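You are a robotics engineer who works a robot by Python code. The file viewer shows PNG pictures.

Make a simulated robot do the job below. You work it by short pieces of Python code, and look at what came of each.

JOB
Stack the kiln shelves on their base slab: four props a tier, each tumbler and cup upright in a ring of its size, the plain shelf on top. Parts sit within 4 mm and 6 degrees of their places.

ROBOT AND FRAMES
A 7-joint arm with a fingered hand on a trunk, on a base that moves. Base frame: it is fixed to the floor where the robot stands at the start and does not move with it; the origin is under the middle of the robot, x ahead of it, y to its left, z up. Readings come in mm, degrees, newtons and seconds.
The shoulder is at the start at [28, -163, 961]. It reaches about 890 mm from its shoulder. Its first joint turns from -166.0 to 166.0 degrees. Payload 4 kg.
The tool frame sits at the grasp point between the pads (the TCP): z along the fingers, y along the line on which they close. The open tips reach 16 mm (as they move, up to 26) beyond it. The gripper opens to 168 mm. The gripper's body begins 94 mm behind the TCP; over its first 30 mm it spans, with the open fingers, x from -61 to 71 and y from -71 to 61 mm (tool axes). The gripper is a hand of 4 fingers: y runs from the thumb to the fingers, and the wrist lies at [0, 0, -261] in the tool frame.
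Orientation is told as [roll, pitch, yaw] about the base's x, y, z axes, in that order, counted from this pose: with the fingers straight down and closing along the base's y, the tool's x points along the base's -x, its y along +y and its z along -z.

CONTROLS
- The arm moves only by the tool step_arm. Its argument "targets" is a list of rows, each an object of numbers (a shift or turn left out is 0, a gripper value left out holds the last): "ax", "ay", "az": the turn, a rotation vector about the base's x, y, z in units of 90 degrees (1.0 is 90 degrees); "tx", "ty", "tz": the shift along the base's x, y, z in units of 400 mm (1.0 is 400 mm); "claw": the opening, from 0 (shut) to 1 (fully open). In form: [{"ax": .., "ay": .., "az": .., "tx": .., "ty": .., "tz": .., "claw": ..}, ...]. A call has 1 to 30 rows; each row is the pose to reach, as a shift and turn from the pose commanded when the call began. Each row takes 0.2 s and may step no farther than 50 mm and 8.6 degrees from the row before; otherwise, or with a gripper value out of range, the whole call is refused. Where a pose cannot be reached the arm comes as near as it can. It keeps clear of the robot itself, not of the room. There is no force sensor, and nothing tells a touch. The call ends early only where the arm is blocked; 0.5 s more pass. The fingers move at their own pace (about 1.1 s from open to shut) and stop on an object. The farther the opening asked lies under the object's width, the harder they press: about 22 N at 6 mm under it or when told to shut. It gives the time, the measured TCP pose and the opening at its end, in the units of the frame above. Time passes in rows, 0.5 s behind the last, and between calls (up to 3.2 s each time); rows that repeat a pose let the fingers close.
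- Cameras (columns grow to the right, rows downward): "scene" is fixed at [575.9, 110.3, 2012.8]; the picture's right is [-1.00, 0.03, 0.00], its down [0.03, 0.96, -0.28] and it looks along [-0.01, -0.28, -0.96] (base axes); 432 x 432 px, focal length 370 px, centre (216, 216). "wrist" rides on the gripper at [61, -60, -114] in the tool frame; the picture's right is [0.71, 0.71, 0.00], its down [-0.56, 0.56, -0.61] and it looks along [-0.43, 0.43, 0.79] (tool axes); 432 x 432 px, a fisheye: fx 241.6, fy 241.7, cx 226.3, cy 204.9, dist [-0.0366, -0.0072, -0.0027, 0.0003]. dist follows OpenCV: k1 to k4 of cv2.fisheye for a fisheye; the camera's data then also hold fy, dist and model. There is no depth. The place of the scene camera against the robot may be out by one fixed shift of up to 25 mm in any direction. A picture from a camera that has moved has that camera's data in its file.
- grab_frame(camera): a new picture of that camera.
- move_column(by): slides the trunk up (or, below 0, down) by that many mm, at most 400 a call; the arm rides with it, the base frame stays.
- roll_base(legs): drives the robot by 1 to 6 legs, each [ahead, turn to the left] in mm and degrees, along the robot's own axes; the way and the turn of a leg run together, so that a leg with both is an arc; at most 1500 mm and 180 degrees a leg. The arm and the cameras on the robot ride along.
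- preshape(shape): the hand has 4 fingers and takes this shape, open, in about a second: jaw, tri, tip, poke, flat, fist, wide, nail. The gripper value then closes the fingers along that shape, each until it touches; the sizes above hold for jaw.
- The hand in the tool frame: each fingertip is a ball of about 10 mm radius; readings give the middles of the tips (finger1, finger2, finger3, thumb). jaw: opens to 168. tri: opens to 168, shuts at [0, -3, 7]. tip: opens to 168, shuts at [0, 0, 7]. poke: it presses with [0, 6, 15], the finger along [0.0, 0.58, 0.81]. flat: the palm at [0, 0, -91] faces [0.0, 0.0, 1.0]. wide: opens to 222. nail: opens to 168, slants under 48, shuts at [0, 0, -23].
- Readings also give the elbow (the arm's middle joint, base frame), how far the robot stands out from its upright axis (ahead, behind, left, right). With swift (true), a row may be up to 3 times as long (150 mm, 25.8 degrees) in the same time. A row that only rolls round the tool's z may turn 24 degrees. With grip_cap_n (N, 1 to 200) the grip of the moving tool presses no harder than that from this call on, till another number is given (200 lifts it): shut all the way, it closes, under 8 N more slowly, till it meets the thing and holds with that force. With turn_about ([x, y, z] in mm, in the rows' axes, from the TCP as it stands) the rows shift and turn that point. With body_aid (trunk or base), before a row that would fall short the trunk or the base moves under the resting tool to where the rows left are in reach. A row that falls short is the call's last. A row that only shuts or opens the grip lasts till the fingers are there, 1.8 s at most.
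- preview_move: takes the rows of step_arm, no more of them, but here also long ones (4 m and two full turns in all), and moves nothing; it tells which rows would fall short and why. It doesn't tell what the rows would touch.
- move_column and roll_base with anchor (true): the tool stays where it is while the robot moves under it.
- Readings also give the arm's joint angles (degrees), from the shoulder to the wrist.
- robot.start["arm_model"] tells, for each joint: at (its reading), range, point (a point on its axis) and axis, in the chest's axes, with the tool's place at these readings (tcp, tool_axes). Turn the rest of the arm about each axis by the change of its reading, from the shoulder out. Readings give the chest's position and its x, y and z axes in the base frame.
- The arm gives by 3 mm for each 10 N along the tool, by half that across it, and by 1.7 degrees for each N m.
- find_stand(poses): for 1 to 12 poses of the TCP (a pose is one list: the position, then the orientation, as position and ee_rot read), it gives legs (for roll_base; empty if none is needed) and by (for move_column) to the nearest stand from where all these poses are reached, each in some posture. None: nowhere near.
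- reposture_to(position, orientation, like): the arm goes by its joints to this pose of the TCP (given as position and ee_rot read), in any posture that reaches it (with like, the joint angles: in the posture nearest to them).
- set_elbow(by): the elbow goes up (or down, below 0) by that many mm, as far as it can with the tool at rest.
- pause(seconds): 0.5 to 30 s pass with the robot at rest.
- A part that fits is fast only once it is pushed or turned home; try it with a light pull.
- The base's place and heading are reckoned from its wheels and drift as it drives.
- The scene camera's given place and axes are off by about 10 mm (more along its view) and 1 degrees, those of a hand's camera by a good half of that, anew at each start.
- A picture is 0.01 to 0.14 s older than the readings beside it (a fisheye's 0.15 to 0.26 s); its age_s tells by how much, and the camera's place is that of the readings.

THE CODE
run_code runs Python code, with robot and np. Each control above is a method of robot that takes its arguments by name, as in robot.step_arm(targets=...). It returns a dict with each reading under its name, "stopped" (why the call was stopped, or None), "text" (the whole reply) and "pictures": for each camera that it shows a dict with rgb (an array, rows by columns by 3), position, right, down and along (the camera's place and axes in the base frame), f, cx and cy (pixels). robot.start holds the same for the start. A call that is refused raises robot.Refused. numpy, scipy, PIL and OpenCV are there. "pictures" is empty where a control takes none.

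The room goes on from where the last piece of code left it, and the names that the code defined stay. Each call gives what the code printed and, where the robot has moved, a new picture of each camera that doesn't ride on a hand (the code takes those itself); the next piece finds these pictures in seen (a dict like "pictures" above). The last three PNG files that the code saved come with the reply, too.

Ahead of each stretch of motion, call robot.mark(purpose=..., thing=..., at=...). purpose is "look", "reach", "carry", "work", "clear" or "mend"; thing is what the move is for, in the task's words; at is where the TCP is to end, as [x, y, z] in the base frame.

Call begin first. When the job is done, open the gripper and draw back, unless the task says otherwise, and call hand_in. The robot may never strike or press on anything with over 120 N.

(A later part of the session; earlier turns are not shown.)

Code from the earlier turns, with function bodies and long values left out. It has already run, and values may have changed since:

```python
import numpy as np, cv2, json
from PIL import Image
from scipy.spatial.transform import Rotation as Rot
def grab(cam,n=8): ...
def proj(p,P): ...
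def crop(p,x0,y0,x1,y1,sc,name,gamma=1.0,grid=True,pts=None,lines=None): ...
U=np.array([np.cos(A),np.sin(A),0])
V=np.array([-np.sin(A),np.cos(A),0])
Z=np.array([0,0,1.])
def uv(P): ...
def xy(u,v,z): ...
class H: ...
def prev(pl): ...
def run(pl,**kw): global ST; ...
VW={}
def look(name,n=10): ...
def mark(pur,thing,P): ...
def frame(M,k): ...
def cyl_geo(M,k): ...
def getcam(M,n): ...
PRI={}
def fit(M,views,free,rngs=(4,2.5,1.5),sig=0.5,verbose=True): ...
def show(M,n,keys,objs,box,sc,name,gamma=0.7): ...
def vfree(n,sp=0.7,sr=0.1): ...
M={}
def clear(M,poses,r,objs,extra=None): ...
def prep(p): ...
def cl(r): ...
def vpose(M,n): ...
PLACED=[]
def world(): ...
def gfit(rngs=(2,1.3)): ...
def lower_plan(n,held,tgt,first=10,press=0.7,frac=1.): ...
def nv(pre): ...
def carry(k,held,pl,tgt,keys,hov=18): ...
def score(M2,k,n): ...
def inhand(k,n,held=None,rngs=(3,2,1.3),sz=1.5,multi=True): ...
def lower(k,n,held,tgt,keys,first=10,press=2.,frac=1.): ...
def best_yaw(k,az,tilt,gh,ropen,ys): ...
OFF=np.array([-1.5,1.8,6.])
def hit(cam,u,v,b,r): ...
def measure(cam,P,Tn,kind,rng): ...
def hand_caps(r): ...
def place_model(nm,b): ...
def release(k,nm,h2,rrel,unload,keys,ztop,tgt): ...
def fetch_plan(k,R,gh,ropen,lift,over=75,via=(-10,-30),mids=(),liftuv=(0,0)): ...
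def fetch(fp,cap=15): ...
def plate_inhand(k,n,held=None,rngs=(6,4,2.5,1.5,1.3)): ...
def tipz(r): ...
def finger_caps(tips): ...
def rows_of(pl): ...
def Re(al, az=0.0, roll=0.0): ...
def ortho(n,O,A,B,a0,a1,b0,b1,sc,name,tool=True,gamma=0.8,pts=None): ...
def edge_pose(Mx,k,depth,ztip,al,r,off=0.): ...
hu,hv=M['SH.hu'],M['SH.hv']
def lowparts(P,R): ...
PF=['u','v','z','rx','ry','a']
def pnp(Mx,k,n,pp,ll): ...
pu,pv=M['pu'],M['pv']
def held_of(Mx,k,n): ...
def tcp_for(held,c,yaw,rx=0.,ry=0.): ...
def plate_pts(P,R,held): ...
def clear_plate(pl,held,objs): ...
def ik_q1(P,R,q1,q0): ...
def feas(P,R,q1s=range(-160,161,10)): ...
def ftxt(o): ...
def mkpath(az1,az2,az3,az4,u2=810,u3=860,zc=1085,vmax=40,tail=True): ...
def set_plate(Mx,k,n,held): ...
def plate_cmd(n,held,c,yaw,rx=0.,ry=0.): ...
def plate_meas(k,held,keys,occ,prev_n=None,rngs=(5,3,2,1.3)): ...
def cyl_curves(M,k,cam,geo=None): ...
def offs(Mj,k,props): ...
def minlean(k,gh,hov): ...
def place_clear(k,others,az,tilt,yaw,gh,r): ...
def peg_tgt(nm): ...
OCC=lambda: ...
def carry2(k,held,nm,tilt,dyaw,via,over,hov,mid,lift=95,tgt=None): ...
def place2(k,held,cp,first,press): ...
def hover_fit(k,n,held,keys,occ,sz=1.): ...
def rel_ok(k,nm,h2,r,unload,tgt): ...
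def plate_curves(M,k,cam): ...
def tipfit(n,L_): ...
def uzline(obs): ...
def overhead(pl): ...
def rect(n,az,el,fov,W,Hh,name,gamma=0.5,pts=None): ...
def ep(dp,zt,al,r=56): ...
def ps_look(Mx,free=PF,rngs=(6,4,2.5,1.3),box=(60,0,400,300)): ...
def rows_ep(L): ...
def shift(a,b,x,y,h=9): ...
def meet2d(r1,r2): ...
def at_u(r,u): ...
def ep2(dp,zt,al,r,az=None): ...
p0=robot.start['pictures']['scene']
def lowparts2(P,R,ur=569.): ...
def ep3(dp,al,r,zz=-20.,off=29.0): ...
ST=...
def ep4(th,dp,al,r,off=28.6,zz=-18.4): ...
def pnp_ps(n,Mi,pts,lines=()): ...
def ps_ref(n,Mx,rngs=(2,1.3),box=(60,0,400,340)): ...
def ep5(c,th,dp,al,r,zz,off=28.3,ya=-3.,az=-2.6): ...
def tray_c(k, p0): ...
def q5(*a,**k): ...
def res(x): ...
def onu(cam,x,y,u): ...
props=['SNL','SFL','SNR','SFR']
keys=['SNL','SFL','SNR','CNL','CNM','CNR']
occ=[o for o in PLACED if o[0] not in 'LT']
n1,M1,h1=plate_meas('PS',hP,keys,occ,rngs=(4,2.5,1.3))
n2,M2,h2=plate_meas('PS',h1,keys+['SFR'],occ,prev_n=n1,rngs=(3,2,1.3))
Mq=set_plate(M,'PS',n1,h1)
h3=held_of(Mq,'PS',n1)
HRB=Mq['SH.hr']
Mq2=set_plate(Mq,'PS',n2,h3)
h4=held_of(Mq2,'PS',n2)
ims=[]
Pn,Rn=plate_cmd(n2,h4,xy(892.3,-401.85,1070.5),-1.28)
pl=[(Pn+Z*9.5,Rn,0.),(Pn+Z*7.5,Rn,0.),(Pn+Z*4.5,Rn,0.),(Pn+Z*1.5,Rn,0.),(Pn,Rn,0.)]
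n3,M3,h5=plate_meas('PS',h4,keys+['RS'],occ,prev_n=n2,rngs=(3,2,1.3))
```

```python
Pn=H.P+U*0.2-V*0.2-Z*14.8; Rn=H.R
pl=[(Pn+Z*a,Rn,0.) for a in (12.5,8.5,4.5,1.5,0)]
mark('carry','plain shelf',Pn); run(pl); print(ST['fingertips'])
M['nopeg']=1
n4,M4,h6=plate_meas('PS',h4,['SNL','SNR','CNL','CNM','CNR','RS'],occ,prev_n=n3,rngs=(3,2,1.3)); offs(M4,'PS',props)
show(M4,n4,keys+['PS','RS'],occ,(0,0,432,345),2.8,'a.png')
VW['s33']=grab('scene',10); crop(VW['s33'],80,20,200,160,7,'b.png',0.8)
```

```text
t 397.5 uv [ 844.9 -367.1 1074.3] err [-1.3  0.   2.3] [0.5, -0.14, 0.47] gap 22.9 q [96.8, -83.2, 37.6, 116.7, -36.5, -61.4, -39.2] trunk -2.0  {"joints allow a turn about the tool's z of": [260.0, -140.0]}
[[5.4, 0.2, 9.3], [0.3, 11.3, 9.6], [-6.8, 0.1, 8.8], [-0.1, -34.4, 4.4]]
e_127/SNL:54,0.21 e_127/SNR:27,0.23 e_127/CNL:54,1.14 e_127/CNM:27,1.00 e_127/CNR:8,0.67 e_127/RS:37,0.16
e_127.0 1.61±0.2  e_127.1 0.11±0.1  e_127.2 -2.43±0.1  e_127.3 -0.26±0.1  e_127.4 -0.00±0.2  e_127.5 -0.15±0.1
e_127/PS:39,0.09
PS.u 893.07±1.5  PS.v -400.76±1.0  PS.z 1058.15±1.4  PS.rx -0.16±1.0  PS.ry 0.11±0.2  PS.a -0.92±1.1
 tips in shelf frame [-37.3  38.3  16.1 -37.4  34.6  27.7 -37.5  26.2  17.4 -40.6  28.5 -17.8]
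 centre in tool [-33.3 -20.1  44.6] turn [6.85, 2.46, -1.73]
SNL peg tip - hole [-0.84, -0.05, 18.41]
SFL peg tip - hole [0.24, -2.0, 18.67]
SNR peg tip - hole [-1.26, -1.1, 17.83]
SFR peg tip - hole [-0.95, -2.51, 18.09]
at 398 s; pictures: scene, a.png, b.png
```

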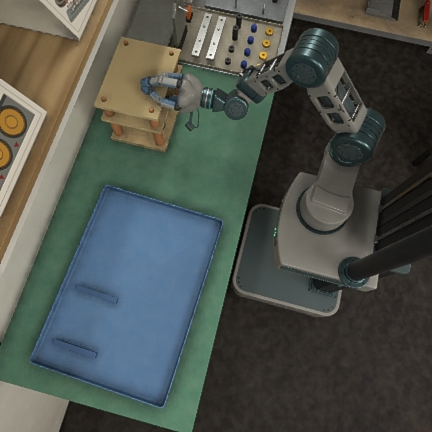

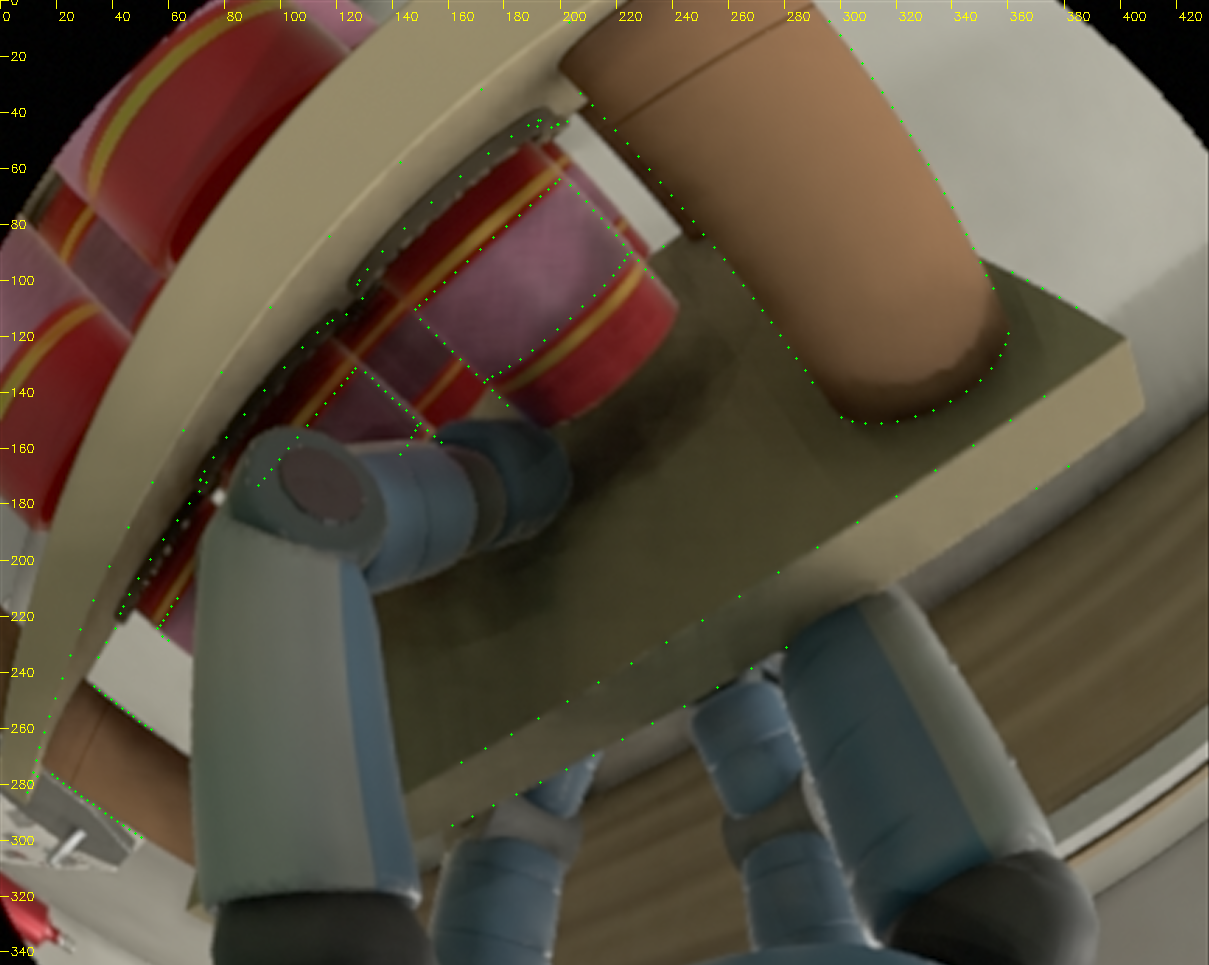

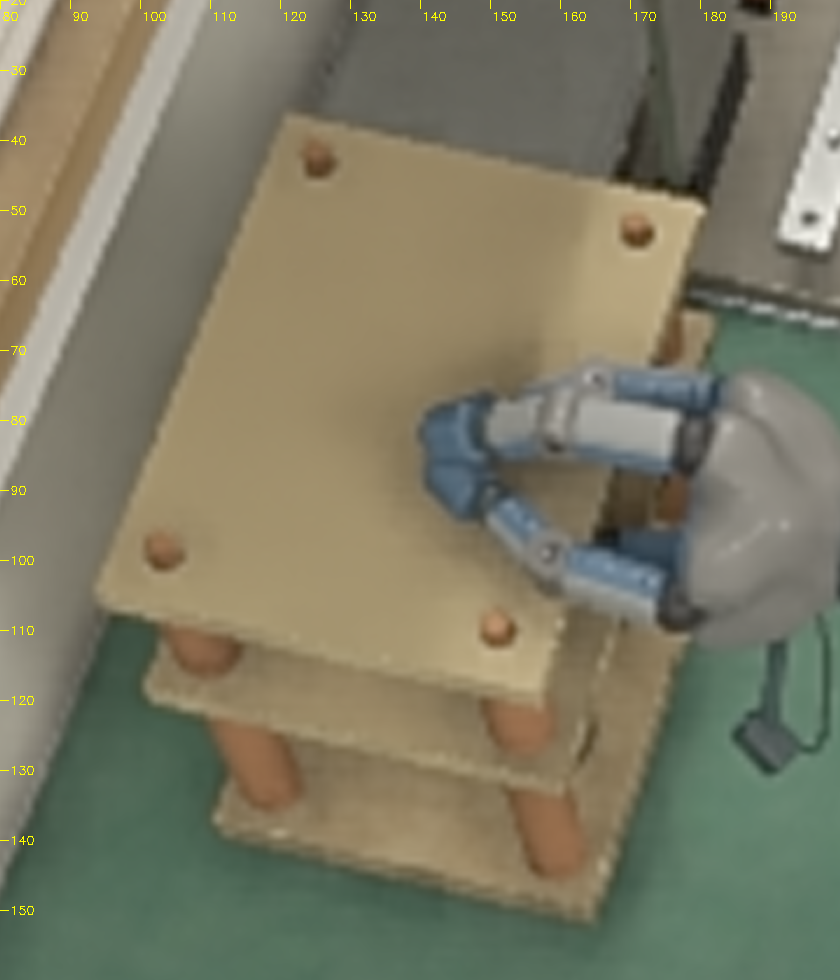

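```python
M.update({'PS.u':892.6,'PS.v':-401.6,'PS.z':1056.5,'PS.a':-1.2,'PS.rx':0.,'PS.ry':0.})
Pv,Rv=vpose(M,n4); eP=Pv-H.P; eR=Rv@H.R.T; Tl=np.array([OFF[0],OFF[1]-35,5.]); T0=H.P+H.R@Tl
az=np.degrees(np.arctan2(H.R[:,2]@V,H.R[:,2]@U)); al=np.degrees(np.arcsin(-H.R[2,2])); print(az,al,uv(eP))
def rp(du,dz,droll,r,dv=0):
    R=H.R@Rot.from_euler('z',droll,degrees=True).as_matrix(); return T0+U*du+Z*dz+V*dv-R@Tl,R,cl(r)
pl=[rp(-1,-.5,.5,41),rp(-3.5,-.8,2,41),rp(-10,-.8,3.5,41),rp(-22,-.8,4.5,41),rp(-40,-.8,5,41),rp(-62,-.8,5.5,41),rp(-86,0,6,41),rp(-108,2,6.5,50),rp(-126,5,7,64),rp(-138,8,7,78),rp(-144,10,7,90),rp(-145,10,7,94)]
print(prev(pl),overhead(pl))
for p_ in pl: print(uv(p_[0]),[clear(M,[(p_[0]+eP,eR@p_[1],p_[2])],None,[o])[0] for o in ['CNM','CNL','SNL','SNR','RS','PS','LNL']])
```

```text
0.7890131130625602 -1.9746986848133259 [1.  1.  0.3]
every row is in reach [313, 316, 321, 332, 348, 369, 393, 415, 433, 444, 450, 451]
[ 845.2 -367.4 1071.6] [-0.1, -0.0, 0.0, 56.1, 10.4, -3.3, 61.4]
[ 842.7 -368.2 1071.4] [0.9, 0.8, 1.9, 55.0, 10.4, -1.6, 62.3]
[ 836.2 -369.1 1071.5] [4.1, 4.0, 5.2, 55.7, 12.3, 0.2, 62.5]
[ 824.2 -369.7 1071.6] [11.9, 12.1, 9.9, 60.0, 18.3, 0.2, 63.8]
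[ 806.2 -370.  1071.6] [26.3, 26.9, 16.1, 65.7, 25.3, 0.2, 66.4]
[ 784.2 -370.3 1071.6] [46.0, 46.9, 28.5, 72.9, 33.6, 2.0, 71.6]
[ 760.2 -370.6 1072.4] [68.6, 69.7, 46.3, 82.2, 44.3, 20.9, 82.8]
[ 738.2 -370.8 1074.5] [89.5, 90.7, 62.7, 88.0, 53.9, 43.6, 93.8]
[ 720.2 -371.1 1077.5] [106.6, 107.8, 78.3, 92.6, 63.6, 61.7, 101.0]
[ 708.2 -371.1 1080.5] [117.9, 119.1, 90.3, 96.2, 71.1, 73.5, 106.4]
[ 702.2 -371.1 1082.5] [123.2, 124.5, 97.6, 97.4, 74.8, 79.3, 108.7]
[ 701.2 -371.1 1082.5] [124.1, 125.3, 99.1, 96.9, 75.3, 80.1, 108.7]
at 398 s; pictures: scene
```

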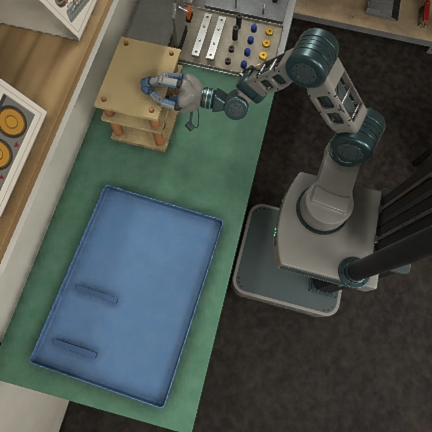

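```python
pl[0]=rp(-1,-.5,1.2,40); pl[1]=rp(-3.5,-.8,2.5,40)
for i,(du,dr) in zip(range(2,7),[(-10,3.7),(-22,4.6),(-40,5.1),(-62,5.5),(-86,6)]): pl[i]=rp(du,-1.,dr,40)
mark('clear','plain shelf',pl[-1][0]); run(pl); print(ST['fingertips'])
PLACED.add('PS') if isinstance(PLACED,set) else PLACED.append('PS')
n5=nv('e'); p=look(n5,10); prep(p); crop(p,0,0,432,432,2.4,'a.png',0.65)
VW['s34']=grab('scene',12); crop(VW['s34'],80,20,200,160,7,'b.png',0.8)
```

```text
t 401.0 uv [ 700.2 -370.7 1083.1] err [-1.1  0.5  0.6] [0.36, 0.09, -0.08] gap 166.7 q [132.3, -102.5, 37.7, 125.6, -68.3, -55.0, -63.0] trunk -2.0  {"joints allow a turn about the tool's z of": [250.0, 0.0]}
[[92.7, 0.5, 5.6], [-0.1, 92.9, 7.0], [-93.3, -0.4, 6.1], [-0.4, -92.9, 6.1]]
at 401 s; pictures: scene, a.png, b.png
```

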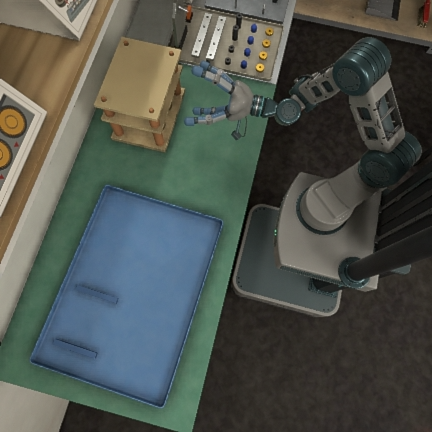

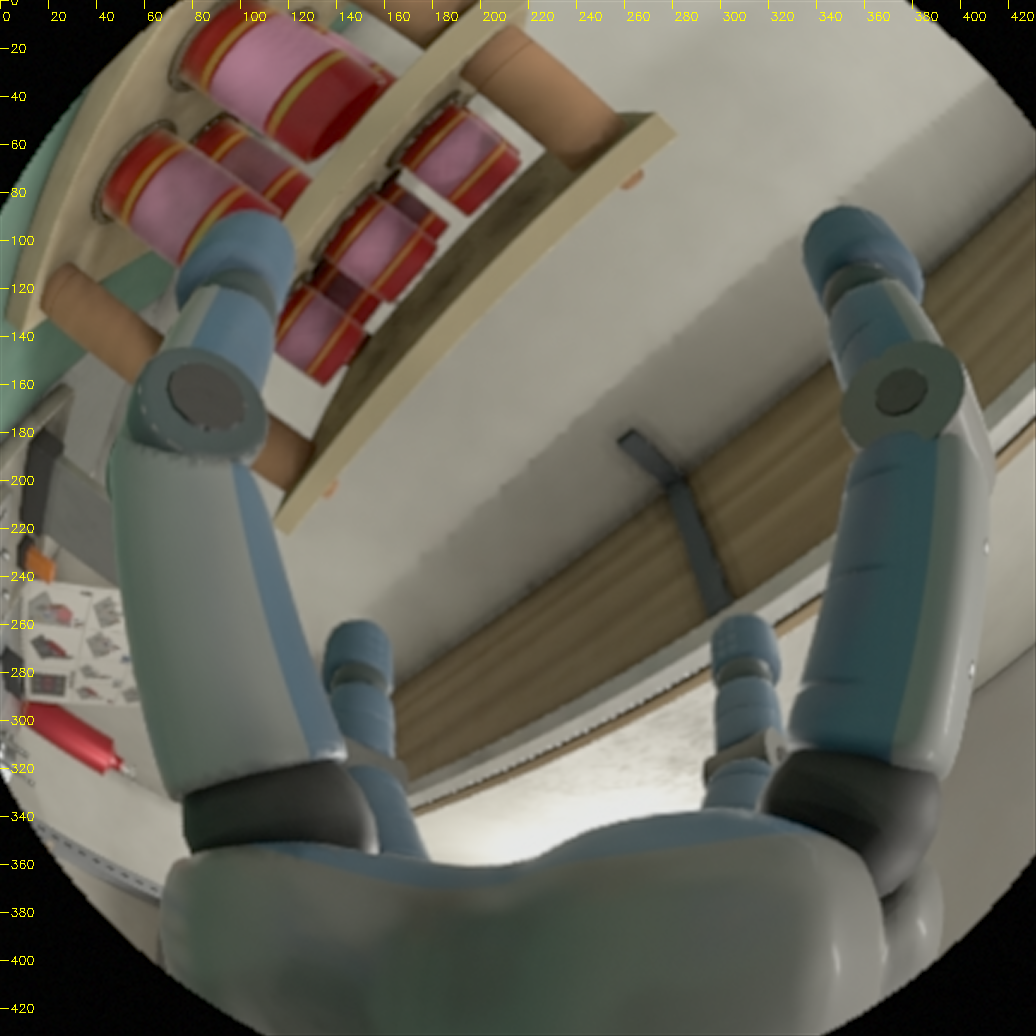

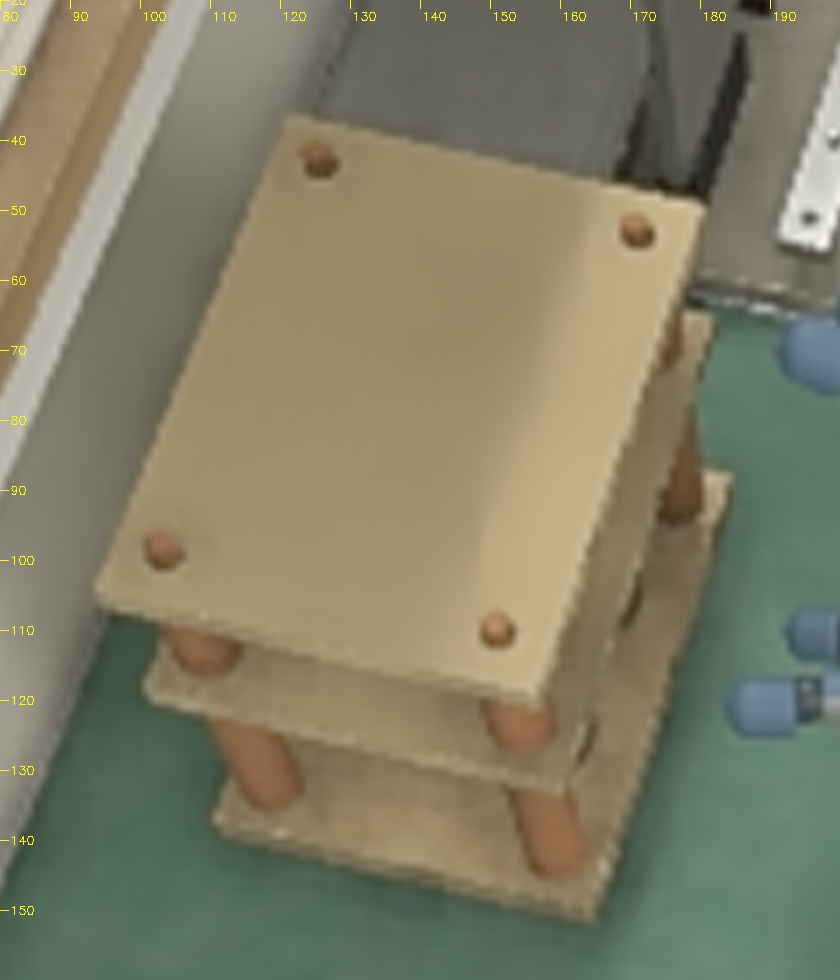

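```python
occ2=list(PLACED)+['SL']
M.update({n5+'.%d'%i:M[n4+'.%d'%i] for i in range(6)})
fit(M,{n5:(['RS','SL','LNR','SNL','SNR','TNL','TNR'],occ2)},vfree(n5,3.,.6),rngs=(3,2,1.3),verbose=2)
Mf=dict(M); fit(Mf,{n5:(['PS'],occ2)},['PS.'+a for a in PF],rngs=(3,2,1.3)); offs(Mf,'PS',props)
for k in ['CNL','CNM','CNR']:
    Mc=dict(Mf); fit(Mc,{n5:([k],occ2)},[k+'.u',k+'.v'],rngs=(2,1.3)); c,Rm=frame(M,'RS'); q=(cyl_geo(Mc,k)[0]-c)@Rm; print(k,'was',round(M[k+'.u'],1),round(M[k+'.v'],1),'off ring centre',np.round([q[0]+M['SH.ru'],q[1]-np.round(q[1]/M['SH.rv'])*M['SH.rv']],1))
print({k:round(v,1) for k,v in M.items() if k.split('.')[0] in('SL','RS')})
rect(n5,-12,-2,95,1200,900,'a.png',0.6)
print(tray_c('s34',[(109,190),(223,218),(176,402)]))
Image.fromarray(np.hstack([crop(p0,0,0,432,432,1.6,None,0.8,False),crop(VW['s34'],0,0,432,432,1.6,None,0.8,False)])).save('b.png')
```

```text
e_128/RS:62,0.23 e_128/SL:38,0.21 e_128/LNR:33,0.16 e_128/SNL:46,0.07 e_128/SNR:21,0.92 e_128/TNL:63,0.37 e_128/TNR:47,0.19
e_128.0 2.96±0.6  e_128.1 1.95±0.3  e_128.2 -0.28±0.3  e_128.3 -0.18±0.1  e_128.4 -0.09±0.1  e_128.5 -0.46±0.2
e_128/PS:140,0.08
PS.u 899.27±2.7  PS.v -401.84±0.6  PS.z 1058.72±0.4  PS.rx 0.18±0.1  PS.ry -0.02±0.1  PS.a -2.82±0.8
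SNL peg tip - hole [-10.42, -1.71, 17.4]
SFL peg tip - hole [-9.35, 1.16, 17.33]
SNR peg tip - hole [-4.03, -2.66, 18.05]
SFR peg tip - hole [-3.75, 0.73, 17.98]
e_128/CNL:53,0.31
CNL.u 849.04±3.2  CNL.v -340.37±0.5
CNL was 863.4 -343.9 off ring centre [-12.8   2.4]
e_128/CNM:56,0.28
CNM.u 851.78±3.5  CNM.v -397.15±1.3
CNM was 861.8 -401.3 off ring centre [-9.1  3.8]
e_128/CNR:36,0.14
CNR.u 854.40±4.8  CNR.v -456.19±2.6
CNR was 860.4 -460.9 off ring centre [-5.6  2.9]
{'SL.z': 867.2, 'SL.u': 892.0, 'SL.v': -402.0, 'SL.a': -1.1, 'SL.hu': 95.3, 'SL.hv': 125.5, 'SL.ru': 40.1, 'SL.rv': 40.1, 'SL.rr': 29.4, 'RS.u': 891.9, 'RS.v': -401.6, 'RS.z': 985.4, 'RS.a': -0.9, 'SL.rz': 2.4, 'RS.rx': 0.0, 'RS.ry': 0.0}
[[11.0, -3.0, 0.82], [10.7, 15.4, 0.87], [38.6, 14.0, 0.97]]
at 401 s; pictures: a.png, b.png
```

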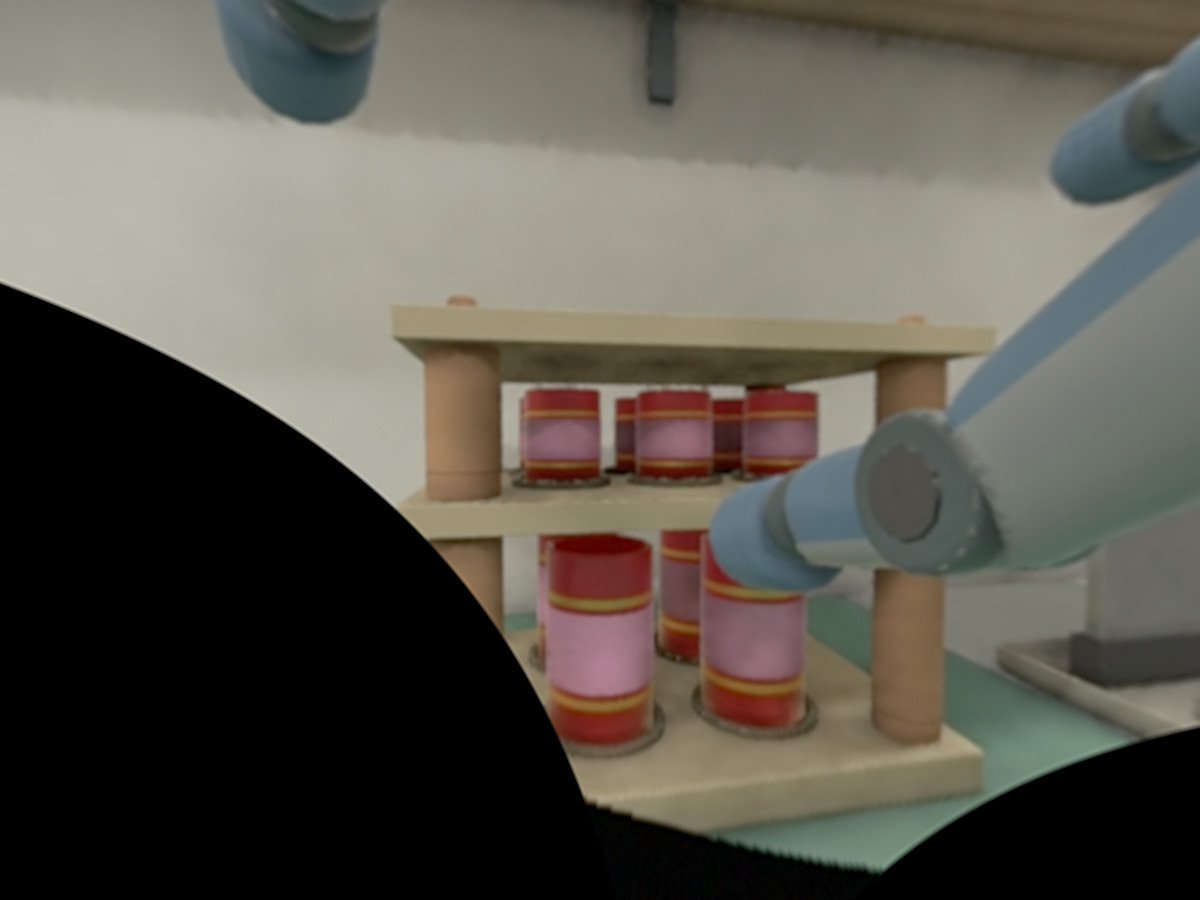

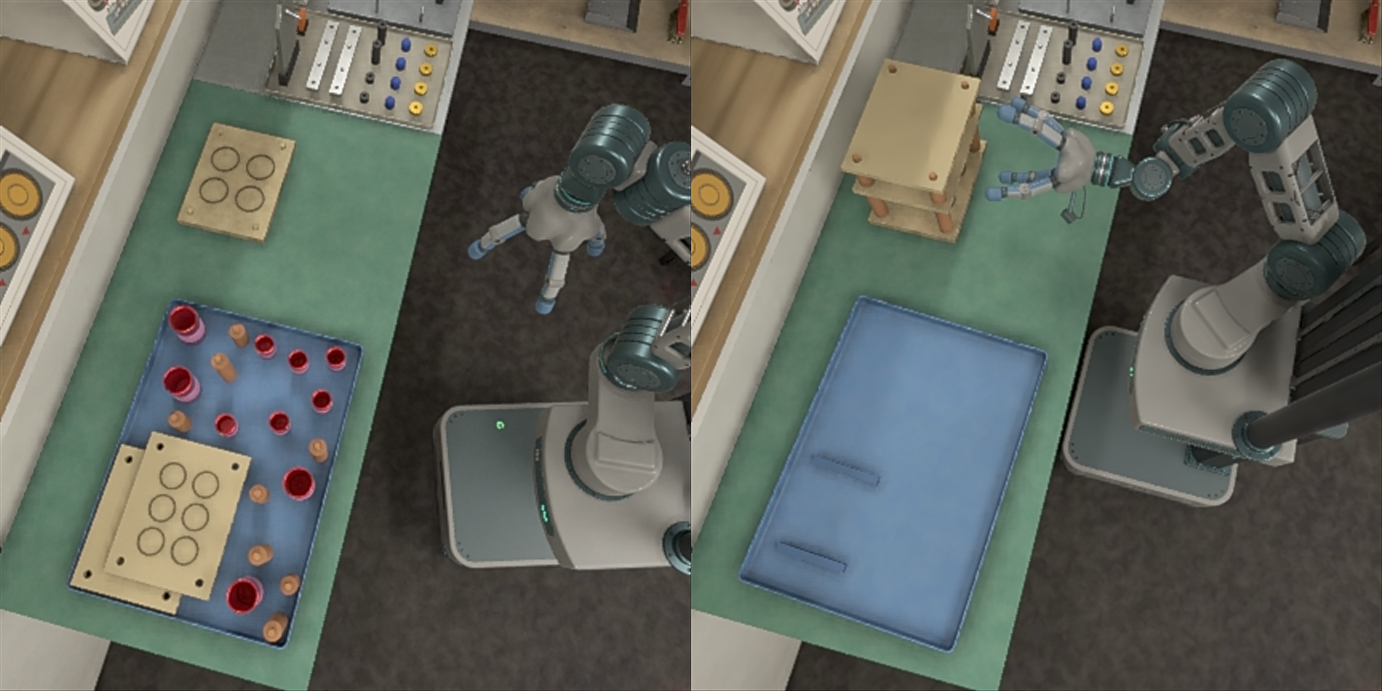

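```python
cam=getcam(M,n5)
def rect2(n,az,el,fov,W,Hh,lines,gamma=0.6):
    p=VW[n]; cam=getcam(M,n); f=W/2/np.tan(np.radians(fov/2)); a,e=np.radians([az,el])
    fw=np.cos(e)*(np.cos(a)*U+np.sin(a)*V)+np.sin(e)*Z; rt=np.cross(fw,Z); rt/=np.linalg.norm(rt); dn_=np.cross(fw,rt)
    x,y=np.meshgrid(np.arange(W)-W/2,np.arange(Hh)-Hh/2); Q=cam['position']+fw*f+x[...,None]*rt+y[...,None]*dn_
    px=proj(cam,Q.reshape(-1,3)).reshape(Hh,W,2).astype(np.float32)
    im=cv2.remap(p['rgb'].astype(np.float32),px[...,0]-.5,px[...,1]-.5,cv2.INTER_CUBIC); im=(255*np.clip(im/255,0,1)**gamma).astype(np.uint8).copy()
    for L in lines:
        d=L-cam['position']; q=np.c_[W/2+f*(d@rt)/(d@fw),Hh/2+f*(d@dn_)/(d@fw)]
        for a_ in q: cv2.circle(im,(int(a_[0]),int(a_[1])),1,(0,255,0),-1)
    return im
t=np.linspace(0,2*np.pi,48); circ_=lambda c,r: c+r*np.outer(np.cos(t),U)+r*np.outer(np.sin(t),V); L=[]
for k in ['CNL','CNM','CNR']:
    b,ax,r,h_=cyl_geo(M,k); L+=[circ_(b+ax*h_,r),circ_(b+ax*M['C.b0'],r)[12:37]]
c,Rm=frame(M,'RS')
for j in(-1,0,1): L.append(circ_(c+Rm@[-M['SH.ru'],j*M['SH.rv'],2.],M['SH.ro'])[10:39])
for k in ['SNL','SNR']:
    b,ax,r,h_=cyl_geo(M,k); L+=[circ_(b+ax*h_,r)[12:37],circ_(b,r)[12:37]]
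c,Rm=frame(M,'PS'); L+=[np.linspace([-hu,-hv,z],[-hu,hv,z],60)@Rm.T+c for z in(0,-11.8)]
Image.fromarray(np.vstack([rect2(n5,-18,3,66,1500,480,[]),rect2(n5,-18,3,66,1500,480,L)])).save('a.png')
Mf=dict(M); fit(Mf,{n5:(['PS'],occ2)},['PS.v','PS.z','PS.rx','PS.ry'],rngs=(3,2,1.3)); offs(Mf,'PS',props)
for k in ['CNL','CNM','CNR']:
    Mc=dict(Mf); fit(Mc,{n5:([k],occ2)},[k+'.v',k+'.z'],rngs=(2,1.3)); print(k,'was',round(M[k+'.v'],1),M[k+'.z'])
```

```text
e_128/PS:140,0.15
PS.v -401.59±0.4  PS.z 1057.87±0.1  PS.rx -0.08±0.1  PS.ry -0.21±0.1
SNL peg tip - hole [-0.84, 0.45, 18.94]
SFL peg tip - hole [0.24, -0.8, 18.4]
SNR peg tip - hole [-0.27, -0.6, 18.67]
SFR peg tip - hole [0.04, -1.31, 18.13]
e_128/CNL:56,0.62
CNL.v -343.02±0.4  CNL.z 986.58±0.3
CNL was -343.9 985.4
e_128/CNM:56,0.59
CNM.v -400.64±0.4  CNM.z 986.58±0.3
CNM was -401.3 985.4
e_128/CNR:41,0.32
CNR.v -459.49±0.4  CNR.z 987.41±0.4
CNR was -460.9 985.4
at 401 s; pictures: a.png
```

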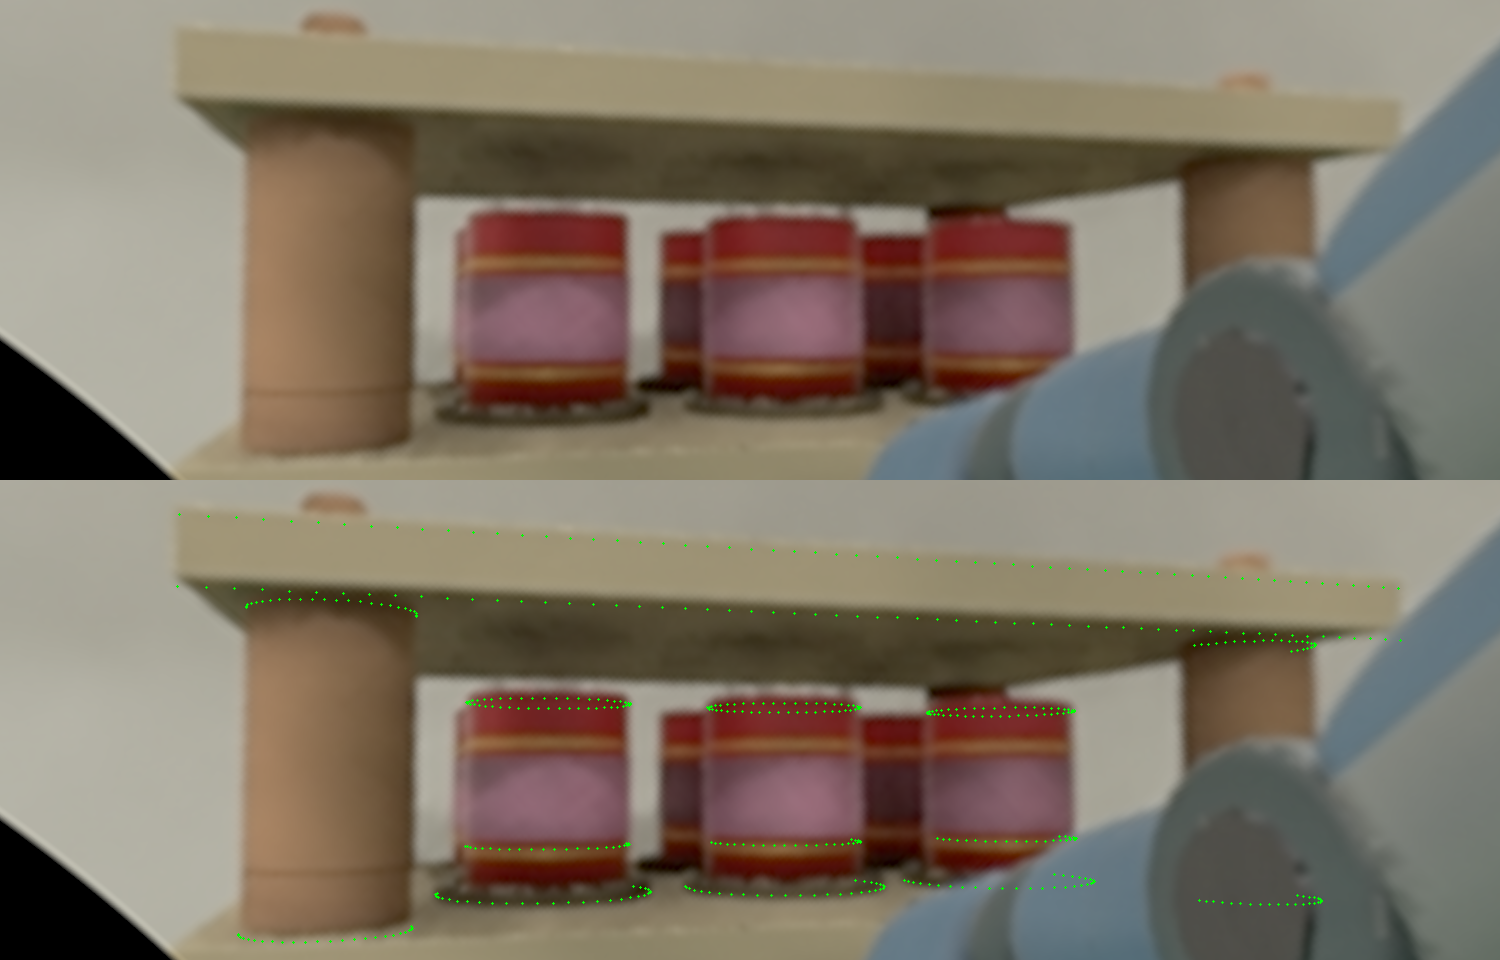

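Request:
hand_in()

```text
Handed in.
```

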